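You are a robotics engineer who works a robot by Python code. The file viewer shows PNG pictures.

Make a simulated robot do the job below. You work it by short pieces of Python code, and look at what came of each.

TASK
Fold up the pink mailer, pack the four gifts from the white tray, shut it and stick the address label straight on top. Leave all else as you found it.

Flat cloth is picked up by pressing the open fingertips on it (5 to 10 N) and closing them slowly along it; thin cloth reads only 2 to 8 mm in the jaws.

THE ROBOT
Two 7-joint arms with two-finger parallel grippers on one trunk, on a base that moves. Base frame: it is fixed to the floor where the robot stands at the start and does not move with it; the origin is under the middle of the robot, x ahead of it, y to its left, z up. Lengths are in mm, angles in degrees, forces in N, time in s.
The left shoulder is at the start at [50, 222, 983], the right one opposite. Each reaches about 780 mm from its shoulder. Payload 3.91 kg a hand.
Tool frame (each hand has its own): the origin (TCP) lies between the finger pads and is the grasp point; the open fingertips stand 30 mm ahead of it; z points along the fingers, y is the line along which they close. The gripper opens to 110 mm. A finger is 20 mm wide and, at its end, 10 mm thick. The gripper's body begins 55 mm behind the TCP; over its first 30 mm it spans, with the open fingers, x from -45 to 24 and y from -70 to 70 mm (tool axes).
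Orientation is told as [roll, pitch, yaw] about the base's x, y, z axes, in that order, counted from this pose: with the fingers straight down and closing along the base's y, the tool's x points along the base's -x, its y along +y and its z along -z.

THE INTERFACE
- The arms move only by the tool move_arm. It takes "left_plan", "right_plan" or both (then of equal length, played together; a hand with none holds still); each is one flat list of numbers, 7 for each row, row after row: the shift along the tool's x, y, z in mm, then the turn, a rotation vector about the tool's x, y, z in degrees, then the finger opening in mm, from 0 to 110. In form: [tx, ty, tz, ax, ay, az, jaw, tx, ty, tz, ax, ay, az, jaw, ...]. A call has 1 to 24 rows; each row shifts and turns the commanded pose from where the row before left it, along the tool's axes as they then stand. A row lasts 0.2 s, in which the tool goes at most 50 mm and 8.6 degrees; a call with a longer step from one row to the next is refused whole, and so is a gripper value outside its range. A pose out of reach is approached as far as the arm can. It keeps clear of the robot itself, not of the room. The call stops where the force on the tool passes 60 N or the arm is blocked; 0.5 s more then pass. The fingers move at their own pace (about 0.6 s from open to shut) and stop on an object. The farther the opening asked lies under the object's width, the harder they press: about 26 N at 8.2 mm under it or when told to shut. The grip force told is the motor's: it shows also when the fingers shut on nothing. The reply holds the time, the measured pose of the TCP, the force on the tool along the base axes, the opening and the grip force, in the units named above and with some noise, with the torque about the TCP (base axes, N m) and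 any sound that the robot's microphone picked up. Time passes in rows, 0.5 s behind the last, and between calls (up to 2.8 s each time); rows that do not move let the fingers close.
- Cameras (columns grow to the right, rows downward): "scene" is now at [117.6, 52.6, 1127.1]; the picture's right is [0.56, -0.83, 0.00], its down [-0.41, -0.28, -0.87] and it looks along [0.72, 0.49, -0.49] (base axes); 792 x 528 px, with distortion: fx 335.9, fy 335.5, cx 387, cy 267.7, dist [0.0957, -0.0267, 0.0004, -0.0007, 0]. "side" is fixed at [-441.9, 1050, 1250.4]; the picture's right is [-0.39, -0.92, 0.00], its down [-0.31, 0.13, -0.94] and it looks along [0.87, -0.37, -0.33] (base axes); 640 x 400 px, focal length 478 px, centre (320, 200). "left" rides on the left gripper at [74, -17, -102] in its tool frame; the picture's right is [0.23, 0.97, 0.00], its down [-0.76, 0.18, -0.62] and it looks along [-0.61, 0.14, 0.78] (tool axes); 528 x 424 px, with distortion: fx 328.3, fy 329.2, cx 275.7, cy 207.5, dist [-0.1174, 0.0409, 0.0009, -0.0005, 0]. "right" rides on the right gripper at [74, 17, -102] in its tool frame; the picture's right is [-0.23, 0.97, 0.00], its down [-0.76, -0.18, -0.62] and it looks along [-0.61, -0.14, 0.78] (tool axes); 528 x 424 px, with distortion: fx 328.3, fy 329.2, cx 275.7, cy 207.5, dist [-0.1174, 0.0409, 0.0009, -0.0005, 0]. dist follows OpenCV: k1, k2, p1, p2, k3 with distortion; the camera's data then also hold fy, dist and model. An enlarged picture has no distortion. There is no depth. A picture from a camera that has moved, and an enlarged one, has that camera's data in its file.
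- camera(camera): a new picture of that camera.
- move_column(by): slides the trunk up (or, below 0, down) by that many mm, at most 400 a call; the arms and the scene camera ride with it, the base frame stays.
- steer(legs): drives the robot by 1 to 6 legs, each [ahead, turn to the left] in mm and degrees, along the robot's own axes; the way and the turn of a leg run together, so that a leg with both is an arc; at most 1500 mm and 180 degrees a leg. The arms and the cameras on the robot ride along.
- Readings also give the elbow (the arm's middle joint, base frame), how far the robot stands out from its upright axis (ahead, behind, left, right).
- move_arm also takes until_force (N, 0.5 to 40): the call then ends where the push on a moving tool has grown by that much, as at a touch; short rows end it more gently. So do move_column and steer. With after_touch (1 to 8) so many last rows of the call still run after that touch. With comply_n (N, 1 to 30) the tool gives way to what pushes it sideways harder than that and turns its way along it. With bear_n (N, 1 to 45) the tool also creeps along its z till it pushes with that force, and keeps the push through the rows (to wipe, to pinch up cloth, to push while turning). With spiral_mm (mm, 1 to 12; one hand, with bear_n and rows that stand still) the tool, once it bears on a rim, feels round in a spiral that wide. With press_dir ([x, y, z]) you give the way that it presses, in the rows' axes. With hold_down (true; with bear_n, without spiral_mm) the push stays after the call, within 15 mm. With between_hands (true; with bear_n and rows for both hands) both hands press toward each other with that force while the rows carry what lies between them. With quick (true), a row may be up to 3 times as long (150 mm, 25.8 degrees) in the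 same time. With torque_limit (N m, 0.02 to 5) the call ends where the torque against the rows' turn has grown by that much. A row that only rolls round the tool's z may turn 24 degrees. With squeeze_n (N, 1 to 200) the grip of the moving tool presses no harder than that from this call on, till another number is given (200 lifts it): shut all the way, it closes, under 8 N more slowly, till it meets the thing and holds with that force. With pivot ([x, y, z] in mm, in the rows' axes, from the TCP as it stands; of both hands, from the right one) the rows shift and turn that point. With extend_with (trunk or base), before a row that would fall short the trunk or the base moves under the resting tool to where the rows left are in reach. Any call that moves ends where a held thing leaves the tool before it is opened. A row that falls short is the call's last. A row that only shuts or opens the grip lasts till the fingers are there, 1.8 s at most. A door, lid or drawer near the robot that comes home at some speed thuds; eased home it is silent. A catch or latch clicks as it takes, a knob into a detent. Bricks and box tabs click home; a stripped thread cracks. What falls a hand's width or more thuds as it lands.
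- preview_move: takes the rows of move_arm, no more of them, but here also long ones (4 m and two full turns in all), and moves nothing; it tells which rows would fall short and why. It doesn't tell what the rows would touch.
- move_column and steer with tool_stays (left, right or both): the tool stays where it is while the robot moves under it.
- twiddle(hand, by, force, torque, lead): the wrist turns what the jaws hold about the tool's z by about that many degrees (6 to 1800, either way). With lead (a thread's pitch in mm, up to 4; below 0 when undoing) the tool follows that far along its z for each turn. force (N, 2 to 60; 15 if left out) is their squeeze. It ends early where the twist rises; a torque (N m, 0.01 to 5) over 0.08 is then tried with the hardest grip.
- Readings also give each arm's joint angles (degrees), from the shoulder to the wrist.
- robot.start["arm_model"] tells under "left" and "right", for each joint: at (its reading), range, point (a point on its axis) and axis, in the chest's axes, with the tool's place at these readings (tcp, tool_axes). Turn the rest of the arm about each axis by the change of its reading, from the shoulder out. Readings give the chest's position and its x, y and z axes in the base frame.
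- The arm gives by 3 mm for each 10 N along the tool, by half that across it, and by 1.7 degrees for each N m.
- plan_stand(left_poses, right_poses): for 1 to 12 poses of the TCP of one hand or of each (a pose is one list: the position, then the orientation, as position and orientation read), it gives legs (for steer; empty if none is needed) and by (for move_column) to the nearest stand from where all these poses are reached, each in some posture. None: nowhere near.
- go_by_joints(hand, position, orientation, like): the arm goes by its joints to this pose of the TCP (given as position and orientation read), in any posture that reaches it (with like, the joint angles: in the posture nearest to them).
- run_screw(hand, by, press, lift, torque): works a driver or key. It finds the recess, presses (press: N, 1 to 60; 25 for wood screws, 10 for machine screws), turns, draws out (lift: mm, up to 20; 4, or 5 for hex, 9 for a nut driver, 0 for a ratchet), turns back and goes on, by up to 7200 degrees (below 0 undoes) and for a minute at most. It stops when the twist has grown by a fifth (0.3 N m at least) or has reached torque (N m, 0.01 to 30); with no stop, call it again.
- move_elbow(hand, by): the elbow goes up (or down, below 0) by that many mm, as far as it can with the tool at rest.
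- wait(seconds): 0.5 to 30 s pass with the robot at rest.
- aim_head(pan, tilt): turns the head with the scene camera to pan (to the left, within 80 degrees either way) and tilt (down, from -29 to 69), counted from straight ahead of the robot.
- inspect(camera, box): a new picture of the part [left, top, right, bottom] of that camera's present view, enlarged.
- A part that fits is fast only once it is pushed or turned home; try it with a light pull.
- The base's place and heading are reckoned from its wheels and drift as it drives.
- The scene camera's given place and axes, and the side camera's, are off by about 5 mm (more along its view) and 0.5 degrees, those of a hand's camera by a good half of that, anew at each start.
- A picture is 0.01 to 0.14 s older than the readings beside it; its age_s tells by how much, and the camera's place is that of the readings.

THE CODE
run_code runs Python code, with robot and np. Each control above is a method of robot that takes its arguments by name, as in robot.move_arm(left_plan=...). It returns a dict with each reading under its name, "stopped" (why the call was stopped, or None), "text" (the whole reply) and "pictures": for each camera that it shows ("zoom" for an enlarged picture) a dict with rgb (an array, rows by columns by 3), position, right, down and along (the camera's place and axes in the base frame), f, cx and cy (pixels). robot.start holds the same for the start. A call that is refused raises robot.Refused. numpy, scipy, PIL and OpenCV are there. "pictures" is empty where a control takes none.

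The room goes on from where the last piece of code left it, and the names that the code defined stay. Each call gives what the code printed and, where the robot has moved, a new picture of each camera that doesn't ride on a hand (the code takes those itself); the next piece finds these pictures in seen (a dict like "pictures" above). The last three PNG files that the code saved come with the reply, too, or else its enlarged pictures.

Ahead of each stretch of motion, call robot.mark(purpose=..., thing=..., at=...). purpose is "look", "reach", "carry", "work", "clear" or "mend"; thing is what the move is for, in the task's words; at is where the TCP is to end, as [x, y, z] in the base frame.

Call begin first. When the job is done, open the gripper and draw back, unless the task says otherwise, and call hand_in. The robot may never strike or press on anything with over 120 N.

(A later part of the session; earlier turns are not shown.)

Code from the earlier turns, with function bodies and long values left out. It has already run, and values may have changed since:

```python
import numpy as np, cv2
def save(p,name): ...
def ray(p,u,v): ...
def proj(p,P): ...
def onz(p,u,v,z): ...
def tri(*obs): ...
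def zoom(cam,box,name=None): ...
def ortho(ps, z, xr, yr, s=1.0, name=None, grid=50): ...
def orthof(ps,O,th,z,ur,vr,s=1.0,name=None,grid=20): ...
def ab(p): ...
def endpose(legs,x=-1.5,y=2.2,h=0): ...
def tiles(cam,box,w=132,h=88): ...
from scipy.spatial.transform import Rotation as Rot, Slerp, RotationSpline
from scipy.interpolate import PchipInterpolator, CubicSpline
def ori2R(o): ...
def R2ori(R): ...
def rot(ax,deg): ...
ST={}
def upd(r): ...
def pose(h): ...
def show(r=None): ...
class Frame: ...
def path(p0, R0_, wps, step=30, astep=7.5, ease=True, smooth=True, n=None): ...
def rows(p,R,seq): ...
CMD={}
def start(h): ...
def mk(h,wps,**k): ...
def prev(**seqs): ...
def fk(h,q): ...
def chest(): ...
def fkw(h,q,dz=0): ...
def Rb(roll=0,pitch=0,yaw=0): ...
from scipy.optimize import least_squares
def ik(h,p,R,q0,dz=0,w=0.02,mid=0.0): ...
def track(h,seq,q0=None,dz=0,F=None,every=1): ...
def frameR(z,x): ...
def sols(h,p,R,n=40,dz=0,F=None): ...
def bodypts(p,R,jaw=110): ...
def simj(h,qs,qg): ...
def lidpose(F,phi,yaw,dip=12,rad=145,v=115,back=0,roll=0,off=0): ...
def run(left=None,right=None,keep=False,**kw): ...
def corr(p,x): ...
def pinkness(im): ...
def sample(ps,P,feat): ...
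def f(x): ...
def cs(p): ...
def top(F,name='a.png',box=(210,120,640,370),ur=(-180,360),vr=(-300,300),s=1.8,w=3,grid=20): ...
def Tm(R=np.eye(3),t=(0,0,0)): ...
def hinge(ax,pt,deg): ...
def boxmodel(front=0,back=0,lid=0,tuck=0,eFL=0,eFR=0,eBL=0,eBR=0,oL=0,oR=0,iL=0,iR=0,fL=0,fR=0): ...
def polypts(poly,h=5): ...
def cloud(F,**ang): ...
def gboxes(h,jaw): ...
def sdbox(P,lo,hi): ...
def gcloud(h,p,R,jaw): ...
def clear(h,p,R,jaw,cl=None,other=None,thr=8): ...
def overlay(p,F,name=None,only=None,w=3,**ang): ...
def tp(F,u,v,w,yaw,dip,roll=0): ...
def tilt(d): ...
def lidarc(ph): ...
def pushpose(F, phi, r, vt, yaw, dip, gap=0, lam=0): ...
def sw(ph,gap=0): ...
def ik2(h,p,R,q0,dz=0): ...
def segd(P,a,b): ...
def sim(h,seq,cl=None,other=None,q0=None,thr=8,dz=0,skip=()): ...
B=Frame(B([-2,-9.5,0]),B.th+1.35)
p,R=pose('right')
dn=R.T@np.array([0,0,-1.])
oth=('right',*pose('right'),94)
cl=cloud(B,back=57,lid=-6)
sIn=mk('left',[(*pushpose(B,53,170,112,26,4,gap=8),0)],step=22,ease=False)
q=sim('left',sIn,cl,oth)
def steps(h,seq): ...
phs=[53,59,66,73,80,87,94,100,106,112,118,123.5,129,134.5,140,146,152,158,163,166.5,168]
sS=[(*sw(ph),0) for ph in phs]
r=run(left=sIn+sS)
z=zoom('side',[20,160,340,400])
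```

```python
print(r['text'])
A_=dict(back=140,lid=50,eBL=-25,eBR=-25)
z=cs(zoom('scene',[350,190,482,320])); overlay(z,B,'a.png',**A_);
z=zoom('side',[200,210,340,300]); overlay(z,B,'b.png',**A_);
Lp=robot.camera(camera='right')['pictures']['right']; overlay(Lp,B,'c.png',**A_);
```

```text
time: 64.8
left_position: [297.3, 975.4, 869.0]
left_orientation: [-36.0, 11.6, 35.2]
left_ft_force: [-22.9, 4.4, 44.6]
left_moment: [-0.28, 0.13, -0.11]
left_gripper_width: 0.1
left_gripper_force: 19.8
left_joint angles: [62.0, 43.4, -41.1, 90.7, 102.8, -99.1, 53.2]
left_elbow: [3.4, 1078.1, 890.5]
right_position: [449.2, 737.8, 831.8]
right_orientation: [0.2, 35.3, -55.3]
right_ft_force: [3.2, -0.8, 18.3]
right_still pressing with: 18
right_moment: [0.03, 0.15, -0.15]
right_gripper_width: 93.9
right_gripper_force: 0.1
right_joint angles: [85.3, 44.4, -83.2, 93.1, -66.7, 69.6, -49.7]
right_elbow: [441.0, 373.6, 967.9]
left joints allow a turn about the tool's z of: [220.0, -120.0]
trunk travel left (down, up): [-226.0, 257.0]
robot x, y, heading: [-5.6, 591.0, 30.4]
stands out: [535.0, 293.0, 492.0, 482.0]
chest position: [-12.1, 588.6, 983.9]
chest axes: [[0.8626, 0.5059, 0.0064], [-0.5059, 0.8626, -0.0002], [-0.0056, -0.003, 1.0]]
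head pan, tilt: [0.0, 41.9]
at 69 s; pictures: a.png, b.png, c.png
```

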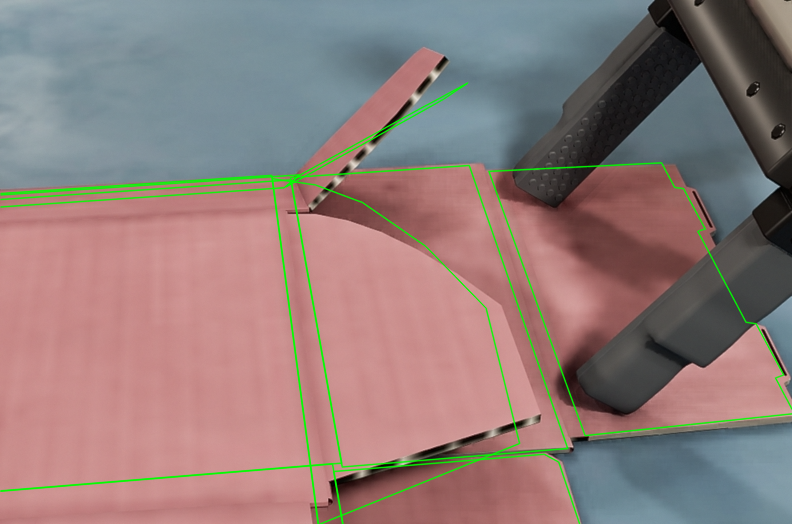

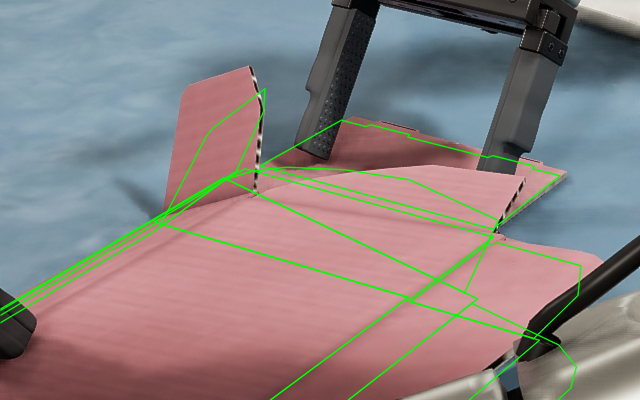

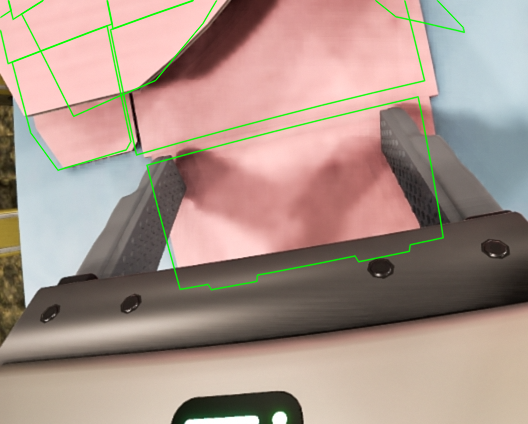

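```python
CMD['left']=sw(168)[:2]
phs=[163,158,152,146,140,134.5,129,123.5,118,112,106,100,94,87,80,73,66,60]
s=[(*sw(ph,gap=min(i,6)),0) for i,ph in enumerate(phs)]
robot.mark(purpose="clear",thing="pink mailer back wall",at=list(s[-1][0]))
r=run(left=s)
A_=dict(back=75,lid=10)
z=cs(zoom('scene',[70,0,520,400])); overlay(z,B,'b.png',**A_);
z=zoom('side',[20,110,340,350]); overlay(z,B,'c.png',**A_);
Lp=robot.camera(camera='left')['pictures']['left']; overlay(Lp,B,'a.png',**A_);
```

```text
stopped: None
  > left joints allow a turn about the tool's z of: [300.0, -50.0]
left B [166.6 130.5 126.1] oriB [ 126.8   51.7 -143. ] F [ 0.1  0.5 -0.1] M [-0.01, -0.05, 0.03] jaw 0.1 20.4 q [58.4, 27.5, -17.1, 34.9, 140.6, -89.7, 125.0]
right B [  -2.1 -215.1   31.6] oriB [  0.1  35.3 -91.6] F [-1.8 -2.9 18.7] M [0.08, 0.03, -0.08] jaw 93.9 0.0 q [85.5, 44.6, -83.1, 93.7, -66.8, 69.8, -49.4]
t 73.6 chest [-7.3, 590.2, 982.4]
at 74 s; pictures: scene, side, b.png, c.png, a.png
```

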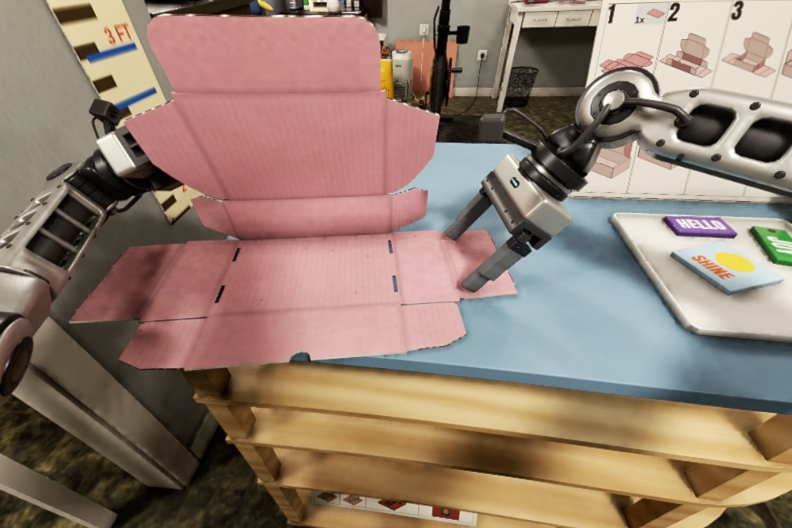

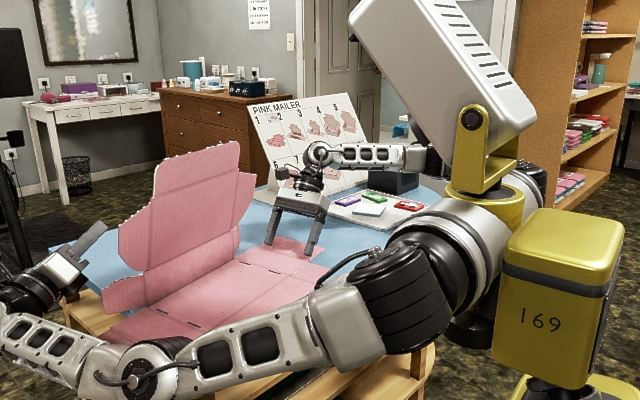

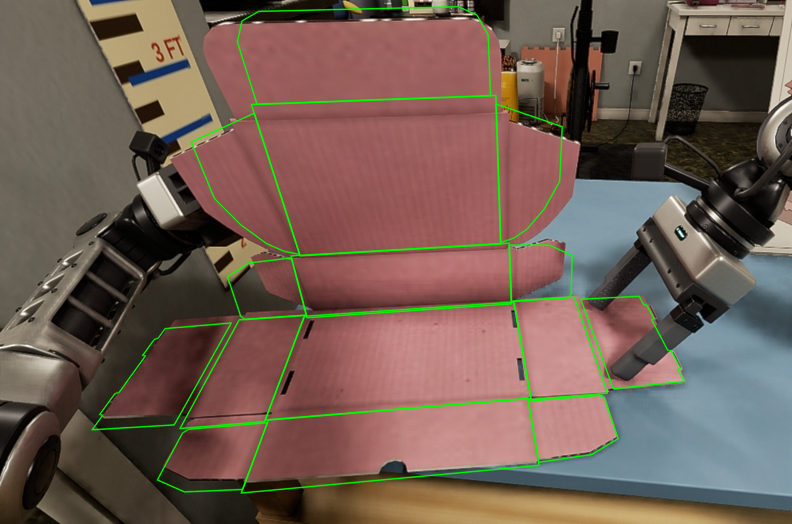

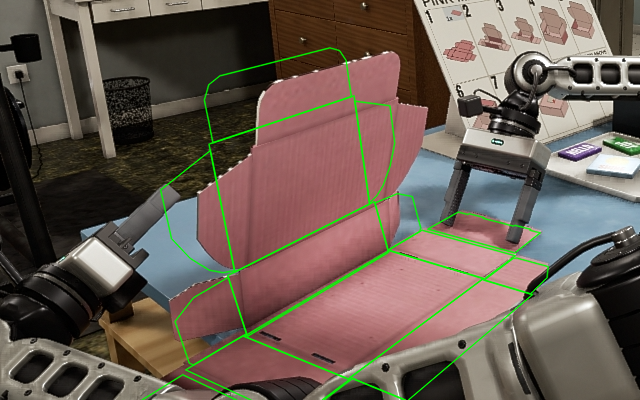

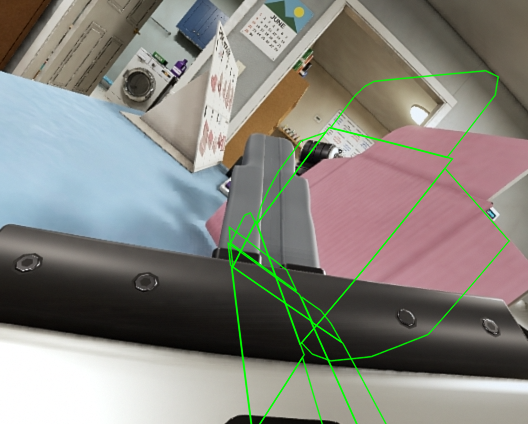

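```python
Za=cs(zoom('scene',[105,80,345,320],'a.png')); Zb=cs(zoom('scene',[290,80,530,320],'b.png')); Zc=zoom('side',[80,130,300,350],'c.png')
```

```text
at 74 s; pictures: a.png, b.png, c.png
```

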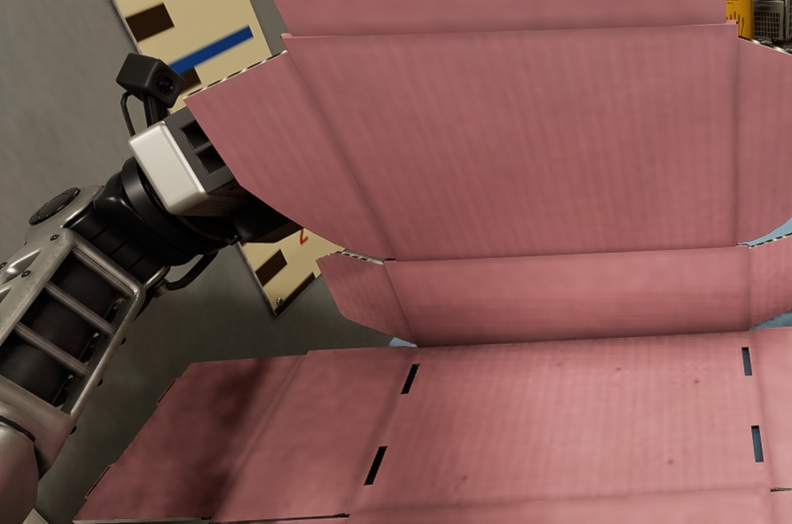

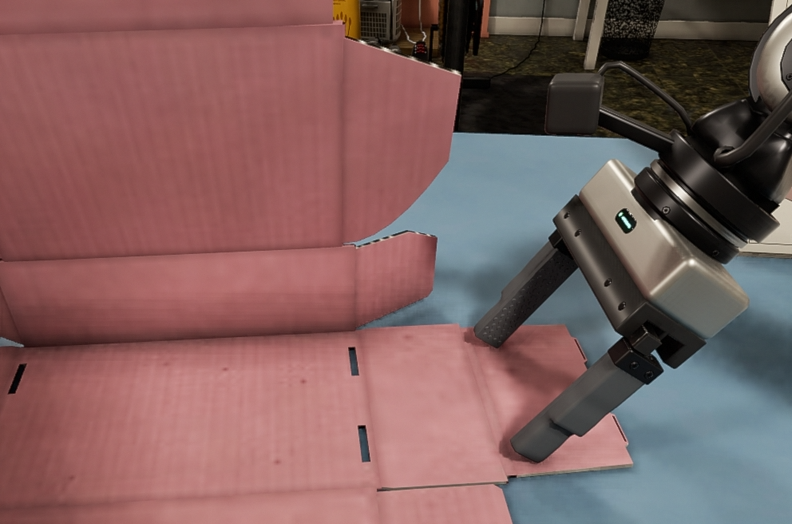

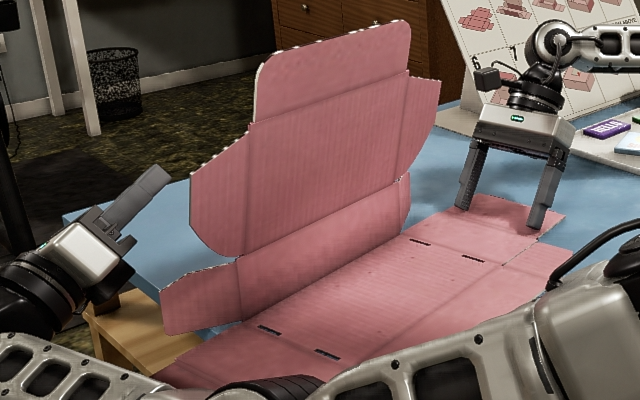

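```python
ANG={}
def fitbox(picks,free,F,ang,pose_free=True,shift_side=True,hw=None):
    # picks: (picture,(px,py),panel,(u,v[,w]))
    def unpack(x):
        a=dict(ang); a.update({k:x[6+i] for i,k in enumerate(free)})
        return Frame(F([x[0],x[1],0]),F.th+x[2]),a
    def res(x):
        G,a=unpack(x); M=boxmodel(**a); out=[]
        for p,px,pan,uv in picks:
            T=M[pan][0]; W=G(T[:3,:3]@np.array([uv[0],uv[1],uv[2] if len(uv)>2 else 3])+T[:3,3])
            if abs(p['position'][0]+441.9)<3: W=W+x[3:6]
            d=np.linalg.norm(W-p['position']); out+=list((proj(p,W)[0]-px)*d/p['f'])
        return np.r_[out,x[:3]*(0.01 if pose_free else 10),x[3:6]*0.15,[(x[6+i]-ang.get(k,0))*0.003 for i,k in enumerate(free)]]
    s=least_squares(res,np.r_[np.zeros(6),[ang.get(k,0) for k in free]]); G,a=unpack(s.x)
    print('dpose',s.x[:3],'side',s.x[3:6],{k:round(float(a[k]),1) for k in free}); print('res',np.linalg.norm(res(s.x)[:2*len(picks)].reshape(-1,2),axis=1))
    return G,a
picks=[(Za,(410,378),'base',(37.3,105.7)),(Za,(376,465),'base',(-37.3,105.7)),(Zb,(353.5,361),'base',(37.3,-105.7)),(Zb,(364,443),'base',(-37.3,-105.7)),
(Zc,(269,331),'base',(37.3,105.7)),(Zc,(328,354),'base',(-37.3,105.7)),(Zc,(420,242),'base',(37.3,-105.7)),(Zc,(473,259),'base',(-37.3,-105.7)),
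(Za,(283,37),'lid',(272.5,101)),(Zb,(344,24),'lid',(272.5,-101)),(Za,(185,100),'fL',(246,159)),(Zb,(460,76),'fR',(246,-159)),(Zb,(449,159),'fR',(198,-159)),
(Zc,(191,178),'fL',(246,159)),(Zc,(440,81),'fR',(246,-159)),(Zc,(190,226),'fL',(198,159)),
(Za,(384,264),'back',(136.5,109.3)),(Zb,(356,247),'back',(136.5,-109.3)),(Zc,(236,262),'back',(136.5,109.3)),
(Za,(316,262),'eBL',(120.5,175.5)),(Za,(342,315),'eBL',(77,175.5)),(Zb,(437,238),'eBR',(120.5,-175.5)),(Zb,(433,290),'eBR',(77,-175.5)),(Zc,(161,292),'eBL',(120.5,175.5))]
B2,ANG=fitbox(picks,['back','lid','eBL','eBR','fL','fR'],B,dict(back=78,lid=25,eBL=-25,eBR=-25))
```

```text
dpose [ 6.1 -3.  -1.5] side [-2.  -2.2  2.6] {'back': 92.4, 'lid': 9.0, 'eBL': -31.7, 'eBR': -30.8, 'fL': 2.4, 'fR': 0.9}
res [0.8 0.3 0.2 0.2 1.1 1.2 0.4 0.7 3.9 1.9 2.9 1.4 1.5 1.2 1.6 1.  1.3 1.4
 1.3 1.3 0.7 0.4 1.1 1.5]
at 74 s; pictures: none, as the robot has not moved
```

```python
B=B2; print(ab(B.o)); print('shoulders',B.inv(fkw('left',ST['left_joint angles'])[2][1]),B.inv(fkw('right',ST['right_joint angles'])[2][1]))
def toolR(F,s,yaw,dip,roll=0):
    # s=+1: comes from the left, points right; yaw>0 points forward; camera toward the robot at roll 0
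    y,d=np.radians(yaw),np.radians(dip)
    z=np.array([np.sin(y)*np.cos(d),-s*np.cos(y)*np.cos(d),-np.sin(d)]); x=np.array([-np.cos(y),-s*np.sin(y),0])
    return F.R@frameR(z,x)@rot('z',roll)
def touch(R,C,n,gap=0,jaw=0):
    # TCP such that the fingertip block (closed) touches the plane through C with outward normal n, near C
    cs_=np.array([[x,y,30] for x in(-9,9) for y in(-9.5,9.5)],float)@R.T; d=cs_@n
    wgt=np.exp(-(d-d.min())/1.5); c=(cs_*wgt[:,None]).sum(0)/wgt.sum()
    p=C-c; return p+n*(gap-((p+cs_-C)@n).min())
def earB(F,s,eps,rho,yaw,dip,w=32,gap=0,wall=92):
    e=np.radians(eps); n=F.R@np.array([np.cos(e),s*np.sin(e),0]); u0=70.5+w/np.tan(np.radians(wall))
    C=F([u0-rho*np.sin(e),s*(109.3+rho*np.cos(e)),w])+1.5*n
    R=toolR(F,s,yaw,dip); return touch(R,C,n,gap),R
EB=[(0,42,0,25),(45,44,5,25),(90,44,22,25),(120,42,38,26),(150,40,52,28)]
def eb_(e,s=1,gap=0,**k): return earB(B,s,e,*[float(np.interp(e,[a[0] for a in EB],[a[i] for a in EB])) for i in range(1,4)],gap=gap,**k)
R_=toolR(B,1,0,25); p0=B([122,150,32])-30*R_[:,2]
p,R=pose('left'); Rm=Slerp([0,1],Rot.from_matrix([R,R_]))(0.6).as_matrix()
s1=mk('left',[(B([145,168,85]),Rm,0),(p0+[0,0,6],R_,0)],step=30,astep=8)
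es=[0,15,30,45,60,75,90,100,110,120,130,140,146,150]
s2=[(p0-B.R[:,0]*10,R_,0),(p0-B.R[:,0]*25,R_,0)]+[(*eb_(e),0) for e in es]
oth=('right',*pose('right'),94)
q=sim('left',s1,cloud(B,**ANG),oth)
ee=[-30,-15]+es
sim('left',s2,lambda i:cloud(B,**{**ANG,'eBL':ee[i]}),oth,q,skip=('eBL/f',))
print(len(s1),len(s2),steps('left',s1+s2)); prev(left=s1);
```

```text
[ 125.3 -139.8]
shoulders [-397.3  145.1  182. ] [-431.3 -298.   182. ]
l 2 ['j4=8', 'ERR 5'] 
l 3 ['WALL/wrist 22', 'j4=8', 'ERR 10'] 
l 4 ['WALL/wrist 18', 'j6=-109', 'ERR 14'] 
l 5 ['WALL/wrist 17', 'j6=-111', 'ERR 17'] 
l 6 ['WALL/wrist 16', 'j6=-111', 'ERR 19'] 
l 7 ['WALL/wrist 18', 'j6=-112', 'ERR 20'] 
l 8 ['WALL/wrist 18', 'j6=-112', 'ERR 20'] 
l 9 ['WALL/wrist 12', 'j6=-112', 'ERR 18'] 
l 10 ['WALL/wrist 8', 'j6=-112', 'ERR 16'] 
l 11 ['WALL/wrist 5', 'j6=-112', 'ERR 12'] 
l 12 ['WALL/wrist 3', 'j6=-111', 'ERR 7'] 
l 13 ['WALL/wrist 3', 'j6=-110', 'ERR 2'] 
l 14 ['WALL/wrist 3'] 
l 15 ['eBL/f+ 8', 'WALL/wrist 5'] 
l 16 ['eBL/f+ 7', 'WALL/wrist 7'] [ 74.  45. -64.  42. 137. -91.   1.]
l 0 ['WALL/wrist 9'] 
l 1 ['WALL/wrist 12'] 
l 2 ['iL/body 6', 'WALL/wrist 14'] 
l 3 ['iL/body 2', 'WALL/wrist 14'] 
l 4 ['iL/body -1', 'WALL/wrist 18'] 
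l 5 ['iL/body -5'] 
l 6 ['iL/body -5'] 
l 7 ['iL/body -6'] 
l 8 ['iL/body -6'] 
l 9 ['iL/body -5'] 
l 10 ['oL/body -1', 'iL/body -5'] 
l 11 ['oL/body -4', 'iL/body -4'] 
l 12 ['eFL/body 8', 'oL/body -3', 'iL/body -3', 'table/body -1'] 
l 13 ['eFL/body 6', 'oL/body -2', 'iL/body -2', 'table/body 0'] 
l 14 ['eFL/body 6', 'oL/body -2', 'iL/body 2', 'table/body 1'] 
l 15 ['base/body 7', 'eFL/body 7', 'oL/body -1', 'iL/body 6', 'table/body 2'] [ 54.  74. -63. 128.  48. -32. 124.]
17 16 (np.float64(17.166268493764157), np.float64(7.987863982317175))
{'left': 17} left hand would fall short: row 3, 4, 5, 6, 7, 8, 9, 10 (row 3: joint 4 at its end (1 is at the shoulder); short by 7.0 mm and 8.0 degrees; another posture of the arm reaches the last pose; with extend_with the robot looks for a place from which the rows are in reach)
at 74 s; pictures: scene, side
```

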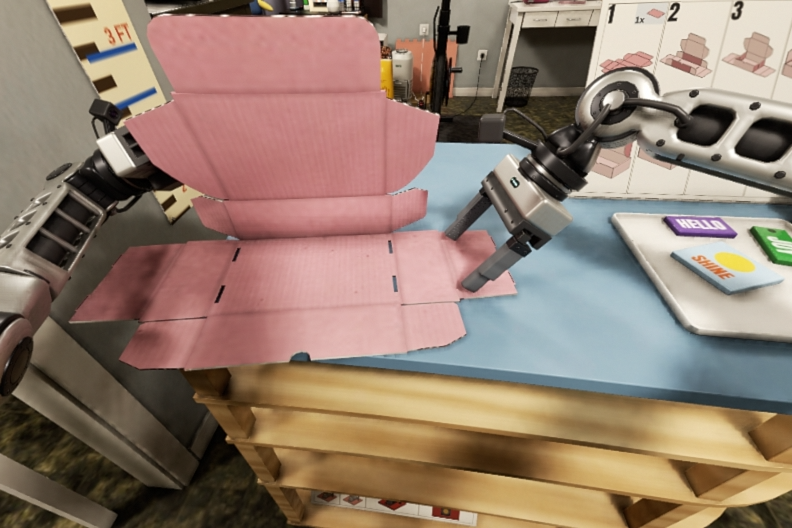

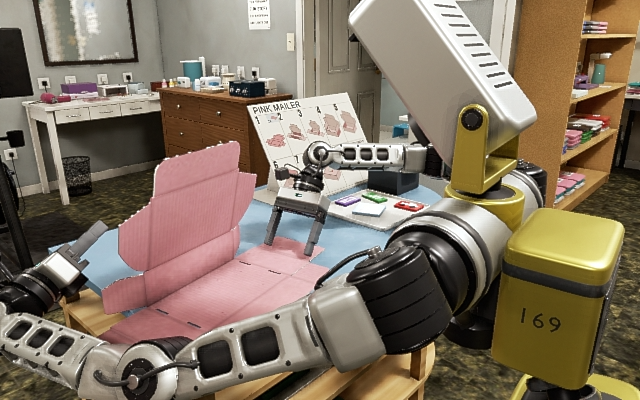

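```python
def toolA(F,s,R):
    z=F.R.T@R[:,2]; dip=-np.degrees(np.arcsin(z[2])); yaw=np.degrees(np.arctan2(z[0],-s*z[1]))
    M=toolR(F,s,yaw,dip).T@R; return np.array([yaw,dip,np.degrees(np.arctan2(M[1,0],M[0,0]))])
def tippose(F,s,t): R=toolR(F,s,*t[3:6]); return F(t[:3])-30*R[:,2],R
def tipstate(h,F=None,s=None):
    F=F or B; s=s or (1 if h=='left' else -1); p,R=start(h); return np.r_[F.inv(p+30*R[:,2]),toolA(F,s,R)]
def tpath(h,wps,F=None,step=28,astep=7.6,ease=(True,True),s=None,t0=None,n=None):
    # wps: (u,v,w of the tip centre, yaw, dip, roll, jaw)
    F=F or B; s=s or (1 if h=='left' else -1)
    if t0 is None:
        t0=tipstate(h,F,s)
        if t0[4]>84:   # near vertical: choose the heading of the first waypoint
            R=start(h)[1]; y=wps[0][3]; z=F.R.T@R[:,2]; hd=np.array([np.sin(np.radians(y)),-s*np.cos(np.radians(y)),0])
            d=np.degrees(np.arctan2(-z[2],z@hd)); M=toolR(F,s,y,d).T@R; t0[3:]=[y,d,np.degrees(np.arctan2(M[1,0],M[0,0]))]
    W=np.array([list(t0[:6])]+[list(w[:6]) for w in wps],float)
    def cost(a,b):
        (p,R),(q,S)=tippose(F,s,a),tippose(F,s,b); return max(np.linalg.norm(q-p)/step,np.degrees(Rot.from_matrix(R.T@S).magnitude())/astep,1e-4)
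    T=np.r_[0,np.cumsum([sum(cost(a+(b-a)*k/6,a+(b-a)*(k+1)/6) for k in range(6)) for a,b in zip(W,W[1:])])]
    f=PchipInterpolator(T,W) if len(W)>2 else (lambda t:W[0]+np.outer(t,W[1]-W[0])/T[-1])
    tt=np.linspace(0,T[-1],200); D=f(tt); c=np.r_[0,np.cumsum([cost(a,b) for a,b in zip(D,D[1:])])]
    N=max(1,int(np.ceil(c[-1]+0.5*sum(ease)*(c[-1]>1.5)))); N=max(N,n or 0); w=np.ones(N)
    if N>=3:
        if ease[0]: w[0]=0.5
        if ease[1]: w[-1]=0.5
    t=np.interp(np.cumsum(w)/w.sum()*c[-1],c,tt); X=f(t)
    js=[wps[int(np.clip(np.searchsorted(T,x-1e-6)-1,0,len(wps)-1))][6] for x in t]
    return [(*tippose(F,s,x),j) for x,j in zip(X,js)]
def earwp(s,back,eps,rho,w,yaw,dip,roll=0,gap=0,wall=90,F=None):
    F=F or B; k=1 if back else -1; e=np.radians(eps); R=F.R.T@toolR(F,s,yaw,dip,roll)
    n=np.array([k*np.cos(e),s*np.sin(e),0]); u0=70.5+w/np.tan(np.radians(wall))
    C=np.array([k*(u0-rho*np.sin(e)),s*(109.3+rho*np.cos(e)),w])+1.5*n
    cs_=np.array([[x,y,0] for x in(-9,9) for y in(-9.5,9.5)],float)@R.T; d=cs_@n; wg=np.exp(-(d-d.min())/2); c=(cs_*wg[:,None]).sum(0)/wg.sum(); c[2]=0
    t=C-c; t=t+n*(gap-((t+cs_-C)@n).min()); return (*t,yaw,dip,roll,0)
print(tipstate('left'))
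def earangle(seq,s,back,F=None):
    F=F or B; out=[]
    for p,R,j in seq:
        P=F.inv(np.concatenate([v for k,v in gcloud('left',p,R,0).items() if k[0] in'fF'])); k=1 if back else -1
        a=70.5-k*P[:,0]; b=s*P[:,1]-109.3; m=(np.hypot(a,b)<66)&(P[:,2]<60)
        out.append(np.degrees(np.arctan2(a[m],b[m])).max()+2 if m.any() else -99)
    return np.array(out)
EBW=[(0,42,36,0,30),(45,44,36,6,30),(90,44,36,24,30),(120,42,36,40,31),(148,40,36,54,33)]
w1=[(150,148,92,16,10,75,0),(128,150,46,2,28,8,0),(118,150,37,0,30,0,0)]
w2=[earwp(1,True,*a,wall=92) for a in EBW]
s1=tpath('left',w1,ease=(True,False)); s2=tpath('left',w2,t0=w1[-1],step=15,astep=6,ease=(False,True))
q=sim('left',s1,cloud(B,**ANG),oth); ee=np.maximum.accumulate(np.maximum(earangle(s2,1,True),-32)); print(ee)
sim('left',s2,lambda i:cloud(B,**{**ANG,'eBL':ee[i]}),oth,q,skip=('eBL/f',))
print(len(s1),len(s2),steps('left',s1+s2)); prev(left=s1);
```

```text
[ 160.9  110.   137.2    8.1  -21.8 -122.3]
l 0 ['iL/forearm 18'] 
l 1 ['iL/forearm 17'] 
l 2 ['iL/forearm 17'] 
l 3 ['iL/forearm 16'] 
l 4 ['iL/forearm 16'] 
l 5 ['eBL/body 4', 'iL/forearm 16'] 
l 6 ['eBL/body -1', 'iL/forearm 16'] 
l 7 ['eBL/body -2', 'iL/forearm 16'] 
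l 8 ['eBL/body 2', 'iL/forearm 16'] 
l 9 ['eBL/body 5', 'iL/forearm 16'] 
l 10 ['eBL/body 7', 'iL/forearm 16'] 
l 11 ['iL/forearm 16'] 
l 12 ['iL/forearm 17'] 
l 13 ['iL/forearm 17'] 
l 14 ['WALL/wrist 24', 'iL/forearm 18'] 
l 15 ['WALL/wrist 22'] 
l 16 ['WALL/wrist 22'] 
l 17 ['WALL/wrist 23'] 
l 18 ['WALL/wrist 24'] 
l 20 ['WALL/wrist 22'] 
l 21 ['WALL/wrist 17'] 
l 22 ['WALL/wrist 13'] 
l 23 ['WALL/wrist 10'] 
l 24 ['WALL/wrist 8'] 
l 25 ['WALL/wrist 7'] 
l 26 ['WALL/wrist 8'] 
l 27 ['WALL/wrist 12'] 
l 28 ['WALL/wrist 12'] 
l 29 ['WALL/wrist 12'] 
l 30 ['WALL/wrist 13'] 
l 31 ['WALL/wrist 12'] 
l 32 ['WALL/wrist 11'] 
l 33 ['WALL/wrist 10'] 
l 34 ['WALL/wrist 10'] 
l 35 ['WALL/wrist 11'] 
l 36 ['WALL/wrist 12'] 
l 37 ['eBL/f+ 3', 'WALL/wrist 14'] [ 65.  41. -36.  47. 112. -98.   9.]
[-20.2  -6.1  10.4  30.   46.   61.   75.3  88.1  98.9 109.2 119.5 130.1
 140.9 146.2]
l 0 ['WALL/wrist 16'] 
l 1 ['WALL/wrist 19'] 
l 2 ['WALL/wrist 21'] 
l 8 ['fL/body 6'] 
l 9 ['fL/body 3'] 
l 10 ['fL/body 6'] 
l 13 [] [ 36.  65. -34. 128.  57. -52. 114.]
38 14 (np.float64(14.374497695571835), np.float64(7.512521680501162))
Traceback (most recent call last):
  File "code58", line 48, in <module>
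    print(len(s1),len(s2),steps('left',s1+s2)); prev(left=s1);
                                                ~~~~^^^^^^^^^
  File "code17", line 58, in prev
    r=robot.preview_move(**kw); print({h:len(s) for h,s in seqs.items()},r['text']); return r
Refused: plan must be a list of 7 to 168 entries
at 74 s; pictures: none, as the robot has not moved
```

```python
w1=[(148,142,92,14,8,-68,0),(128,150,48,4,27,-10,0),(119,150,37,2,30,0,0)]
EBW=[(0,42,36,2,30),(45,44,36,8,30),(90,44,36,27,29),(120,42,36,43,30),(148,40,36,55,33)]
w2=[earwp(1,True,*a,wall=92) for a in EBW]
s1=tpath('left',w1,ease=(True,False),astep=8.2); s2=tpath('left',w2,t0=w1[-1],step=15,astep=6,ease=(False,True))
q=sim('left',s1,cloud(B,**ANG),oth,skip=('WALL',)); ee=np.maximum.accumulate(np.maximum(earangle(s2,1,True),-32)); print(ee)
sim('left',s2,lambda i:cloud(B,**{**ANG,'eBL':ee[i]}),oth,q,skip=('eBL/f','WALL'))
print(len(s1),len(s2),steps('left',s1+s2)); r=prev(left=s1)
print(min(float(x.split()[-1]) for a in s1 for x in clear('left',*a,None,None,0)+['WALL 99'] if x.startswith('WALL')))
```

```text
l 17 ['eBL/f+ 3'] [ 63.  41. -33.  50. 110. -96.  12.]
[-19.   -6.5   8.5  28.4  44.6  59.   72.6  85.   95.8 105.8 116.2 127.9
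 140.4 146.4]
l 10 ['fL/body 8'] 
l 13 [] [ 32.  62. -29. 128.  55. -55. 113.]
18 14 (np.float64(14.312497685589332), np.float64(7.996169895643789))
{'left': 18} every row is in reach
6.0
at 74 s; pictures: scene, side
```

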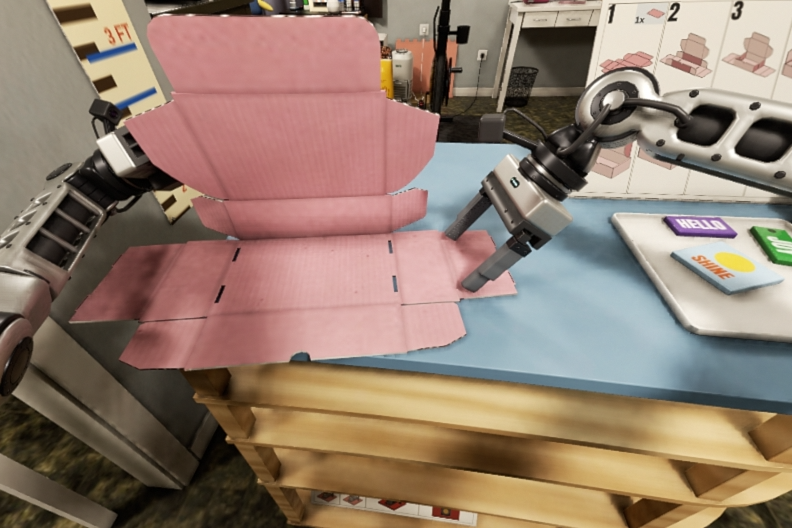

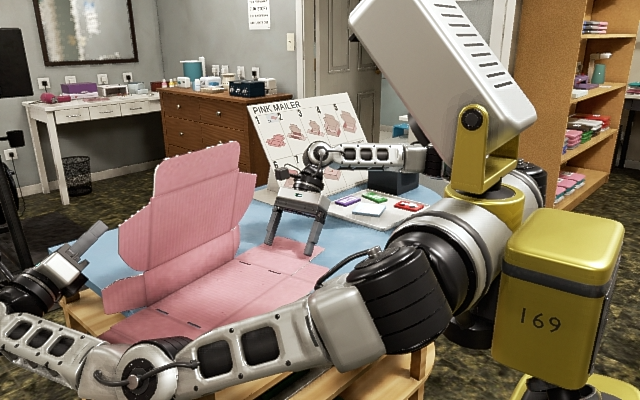

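```python
robot.mark(purpose="reach",thing="pink mailer back-left ear",at=list(s1[-1][0]))
s1=tpath('left',w1,astep=8.2)
r=run(left=s1,quiet=True); print(tipstate('left'))
robot.mark(purpose="work",thing="pink mailer back-left ear",at=list(s2[-1][0]))
s2=tpath('left',w2,step=15,astep=6)
r=run(left=s2+[s2[-1]]*6); print([l for l in r['text'].split('\n') if 'mean' in l])
A_={**ANG,'eBL':146}
z=cs(zoom('scene',[70,100,370,330])); overlay(z,B,'b.png',**A_);
Lp=robot.camera(camera='left')['pictures']['left']; overlay(Lp,B,'a.png',**A_);
```

```text
[119.7 150.7  36.9   1.9  30.    0. ]
stopped: None
  > left joints allow a turn about the tool's z of: [300.0, -120.0]
left B [19.2 92.  50.8] oriB [-57.    0.2  54.7] F [-0.3  1.   0.4] M [0.01, -0.01, -0.03] jaw 0.1 20.7 q [26.6, 56.8, -21.4, 128.4, 54.6, -60.1, 108.3]
right B [  -2.6 -212.    31.6] oriB [  0.   35.2 -89.5] F [-2.  -3.5 17.9] M [0.07, 0.03, 0.26] jaw 93.9 0.1 q [85.5, 44.4, -83.1, 93.3, -66.6, 70.1, -50.2]
t 81.9 chest [-8.0, 589.3, 984.2]
['left_mean force: [-0.82, 0.72, 0.55]', 'right_mean force: [1.01, -3.66, 18.53]']
at 82 s; pictures: scene, side, b.png, a.png
```

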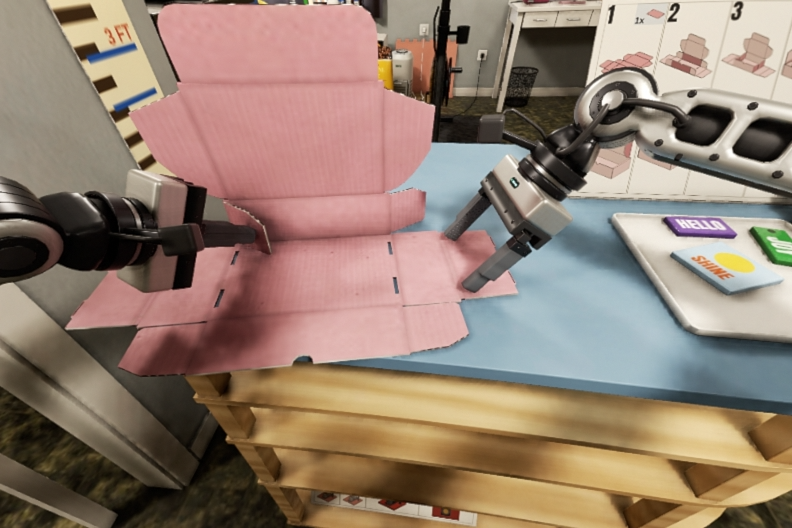

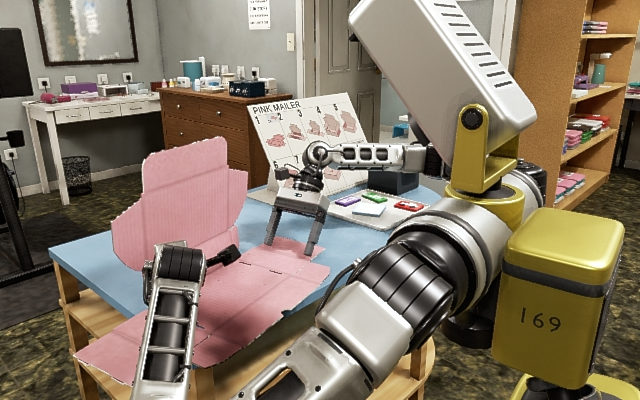

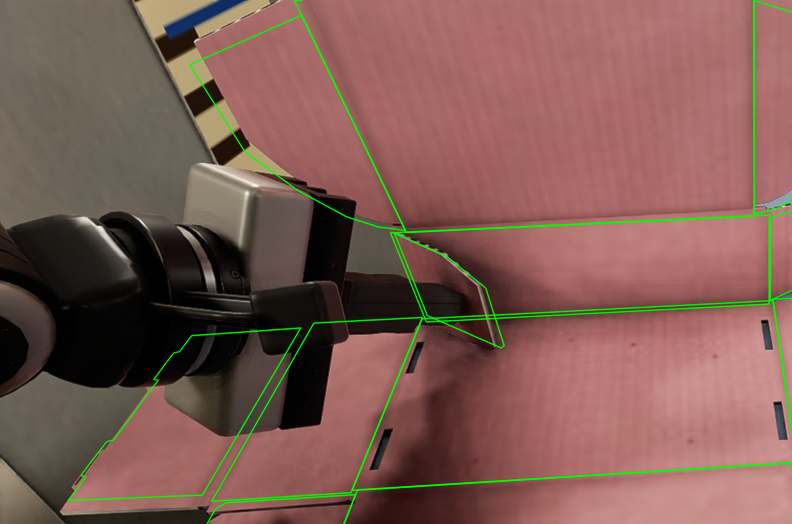

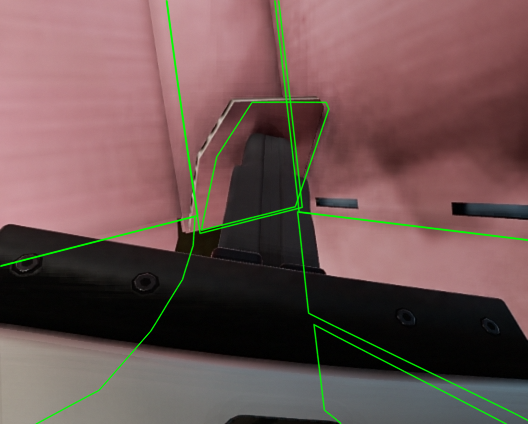

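```python
robot.mark(purpose="clear",thing="pink mailer back-left ear",at=list(B([-10,150,60])))
s=tpath('left',[(20,103,37,52,33,0,0),(8,135,42,48,35,0,0)],step=16)
r=run(left=s)
Za=cs(zoom('scene',[170,170,350,330],'a.png')); Lp=robot.camera(camera='left')['pictures']['left']; save(Lp,'b.png')
top(B,'c.png',box=(50,200,540,400),ur=(-160,100),vr=(-280,280),s=2);
```

```text
stopped: None
  > left joints allow a turn about the tool's z of: [260.0, -80.0]
left B [ -8.  152.7  61.2] oriB [-55.2  -0.2  48.1] F [-0.  -0.2 -0.1] M [0.01, 0.01, 0.02] jaw 0.1 20.2 q [7.4, 79.6, -4.5, 127.5, 82.6, -43.7, 91.0]
right B [  -2.6 -212.    31.7] oriB [  0.   35.2 -89.5] F [-0.8 -2.7 15.7] M [0.1, -0.05, 0.18] jaw 93.9 0.1 q [85.8, 44.4, -82.9, 93.3, -66.4, 70.5, -50.0]
t 83.5 chest [-8.8, 590.2, 980.0]
at 84 s; pictures: scene, side, a.png, b.png, c.png
```

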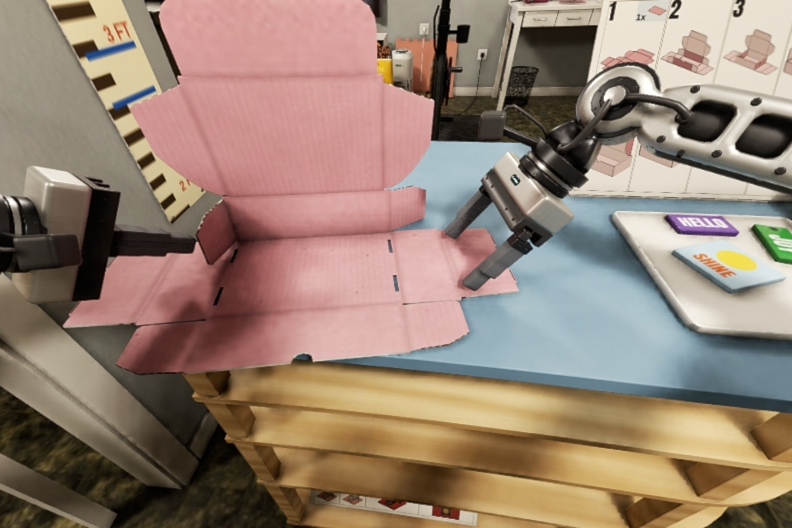

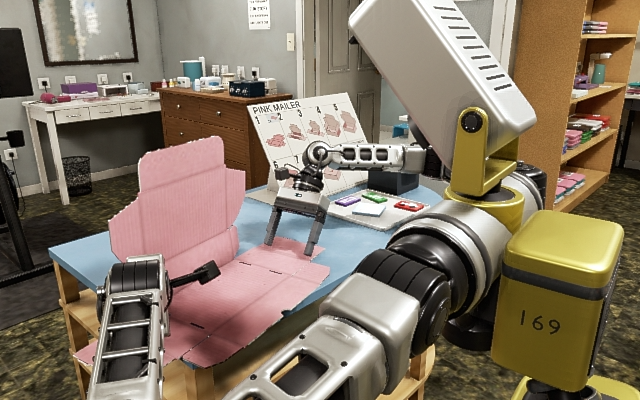

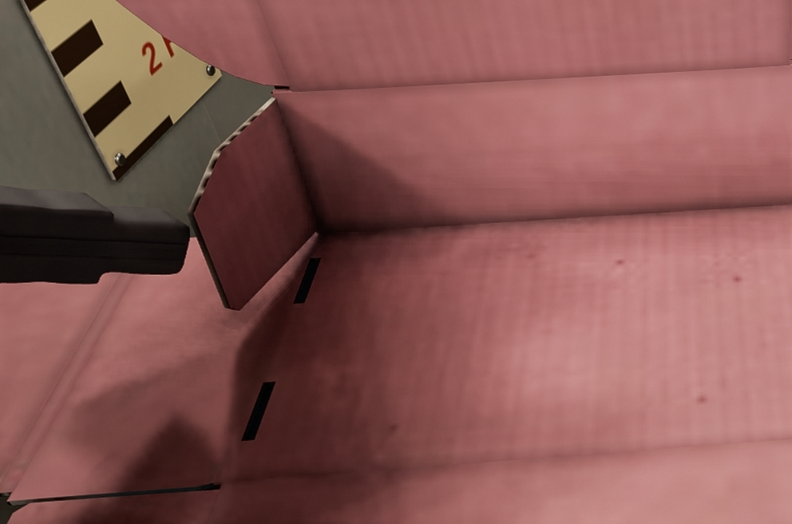

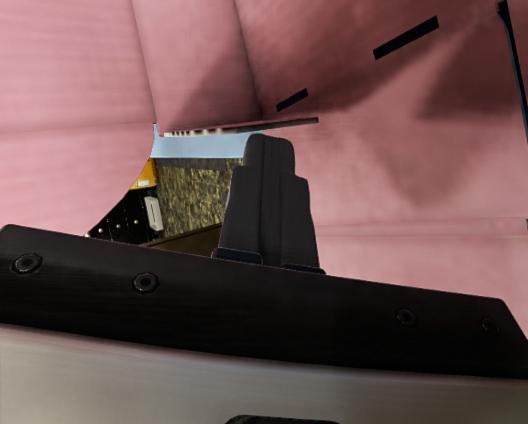

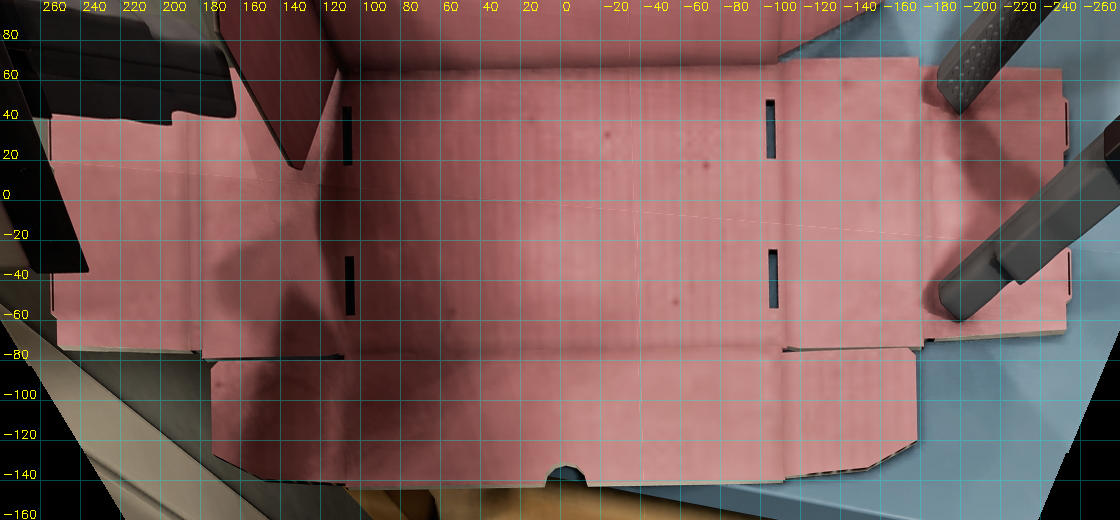

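```python
B=Frame(B([-3.7,0.1,0]),B.th+0.95)
Zs_=seen['side']; Sc=cs(seen['scene'])
picks=[(Za,(307,280),'base',(37.3,105.7)),(Za,(258,411),'base',(-37.3,105.7)),(Za,(276,96),'back',(136.5,109.3)),(Za,(192,216),'eBL',(120.5,175.5)),(Za,(228,307),'eBL',(77,175.5,0)),(Za,(220,150),'eBL',(133,151)),
(Sc,(130,108),'fL',(246,159)),(Sc,(434,99),'fR',(246,-159)),(Sc,(390,246),'base',(37.3,-105.7)),(Sc,(395,283),'base',(-37.3,-105.7)),(Zs_,(109,222),'fL',(246,159)),(Zs_,(248,172),'fR',(246,-159))]
B2,A2=fitbox(picks,['back','lid','eBL'],B,{**ANG,'eBL':70},shift_side=True)
overlay(Za,B2,'a.png',**A2); overlay(Lp,B2,'b.png',**A2);
```

```text
dpose [ 0.5  0.5 -0.2] side [-13.2  -6.1   6.3] {'back': 84.4, 'lid': 6.2, 'eBL': 76.3}
res [0.5 1.1 2.1 1.1 1.5 1.  4.2 5.3 0.8 0.1 1.6 1.8]
at 84 s; pictures: a.png, b.png
```

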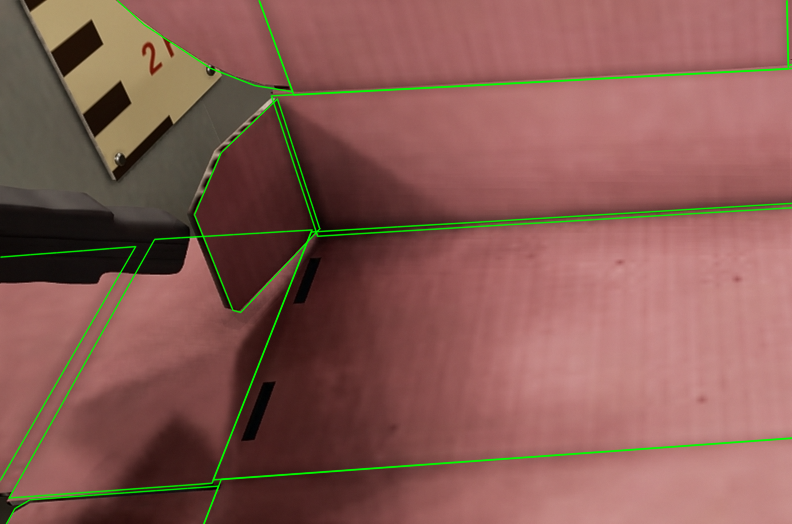

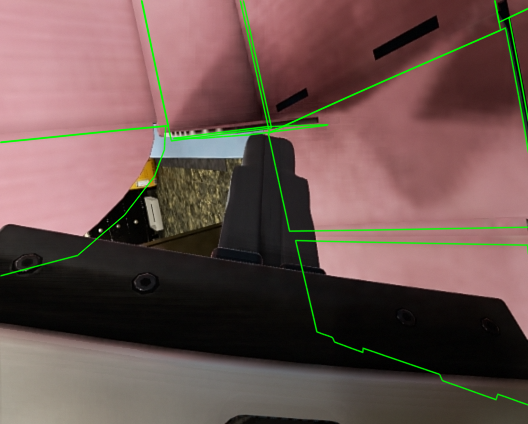

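```python
ANG=A2; ANG['back']=85; ANG['lid']=3
EBW=[(85,48,36,46,33),(120,44,36,50,32),(145,42,36,56,33),(165,40,36,62,34)]
w2=[earwp(1,True,*a,wall=86) for a in EBW]
s2=tpath('left',w2,step=14,astep=6)
ee=np.maximum.accumulate(np.maximum(earangle(s2,1,True),76)); print(ee,w2[-1])
sim('left',s2,lambda i:cloud(B,**{**ANG,'eBL':ee[i]}),oth,skip=('eBL/f','WALL'))
robot.mark(purpose="work",thing="pink mailer back-left ear",at=list(s2[-1][0]))
r=run(left=s2+[s2[-1]]*5); print([l for l in r['text'].split('\n') if 'mean' in l])
Za=cs(zoom('scene',[170,170,350,330])); overlay(Za,B,'a.png',**{**ANG,'eBL':160})
robot.mark(purpose="clear",thing="pink mailer back-left ear",at=list(B([-30,150,70])))
s=tpath('left',[(25,95,37,58,34,0,0),(-5,128,45,52,37,0,0)],step=18)
r=run(left=s)
Zb=cs(zoom('scene',[170,170,350,330])); overlay(Zb,B,'b.png',**{**ANG,'eBL':90})
z=zoom('side',[20,110,340,350]); overlay(z,B,'c.png',**{**ANG,'eBL':90});
```

```text
[ 78.4  86.  101.2 117.3 132.4 145.9 162.  169.2] (np.float64(52.825990732038655), np.float64(67.56183208651514), np.float64(36.0), 62, 34, 0, 0)
l 7 [] [ 32.  50. -26. 130.  43. -71. 119.]
stopped: None
  > left joints allow a turn about the tool's z of: [320.0, -100.0]
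left B [28.8 78.2 52.1] oriB [-55.7   0.2  62.4] F [0.7 0.5 0.1] M [0.0, -0.01, 0.0] jaw 0.1 19.7 q [32.1, 50.3, -26.7, 130.2, 41.9, -70.7, 120.2]
right B [  -2.4 -212.    31.7] oriB [ -0.1  35.1 -90.3] F [-0.1 -2.7 16.6] M [0.09, 0.02, 0.22] jaw 93.9 0.0 q [85.8, 44.4, -82.9, 93.4, -66.4, 70.4, -49.9]
t 86.2 chest [-8.8, 590.2, 980.1]
['left_mean force: [-0.95, -0.13, 0.03]', 'right_mean force: [1.09, -2.88, 16.88]']
stopped: None
  > left joints allow a turn about the tool's z of: [360.0, -100.0]
left B [-23.  145.7  61.5] oriB [-53.2  -0.2  51.9] F [ 0.   0.4 -0.1] M [-0.04, -0.01, 0.0] jaw 0.1 20.7 q [3.4, 80.6, -0.4, 134.3, 72.7, -46.9, 105.6]
right B [  -2.4 -212.    31.6] oriB [ -0.1  35.2 -90.3] F [-1.  -3.5 17.8] M [0.04, 0.05, 0.22] jaw 93.9 0.0 q [85.8, 44.4, -82.9, 93.4, -66.4, 70.4, -49.9]
t 87.8 chest [-8.8, 590.2, 980.3]
at 88 s; pictures: scene, side, a.png, b.png, c.png
```

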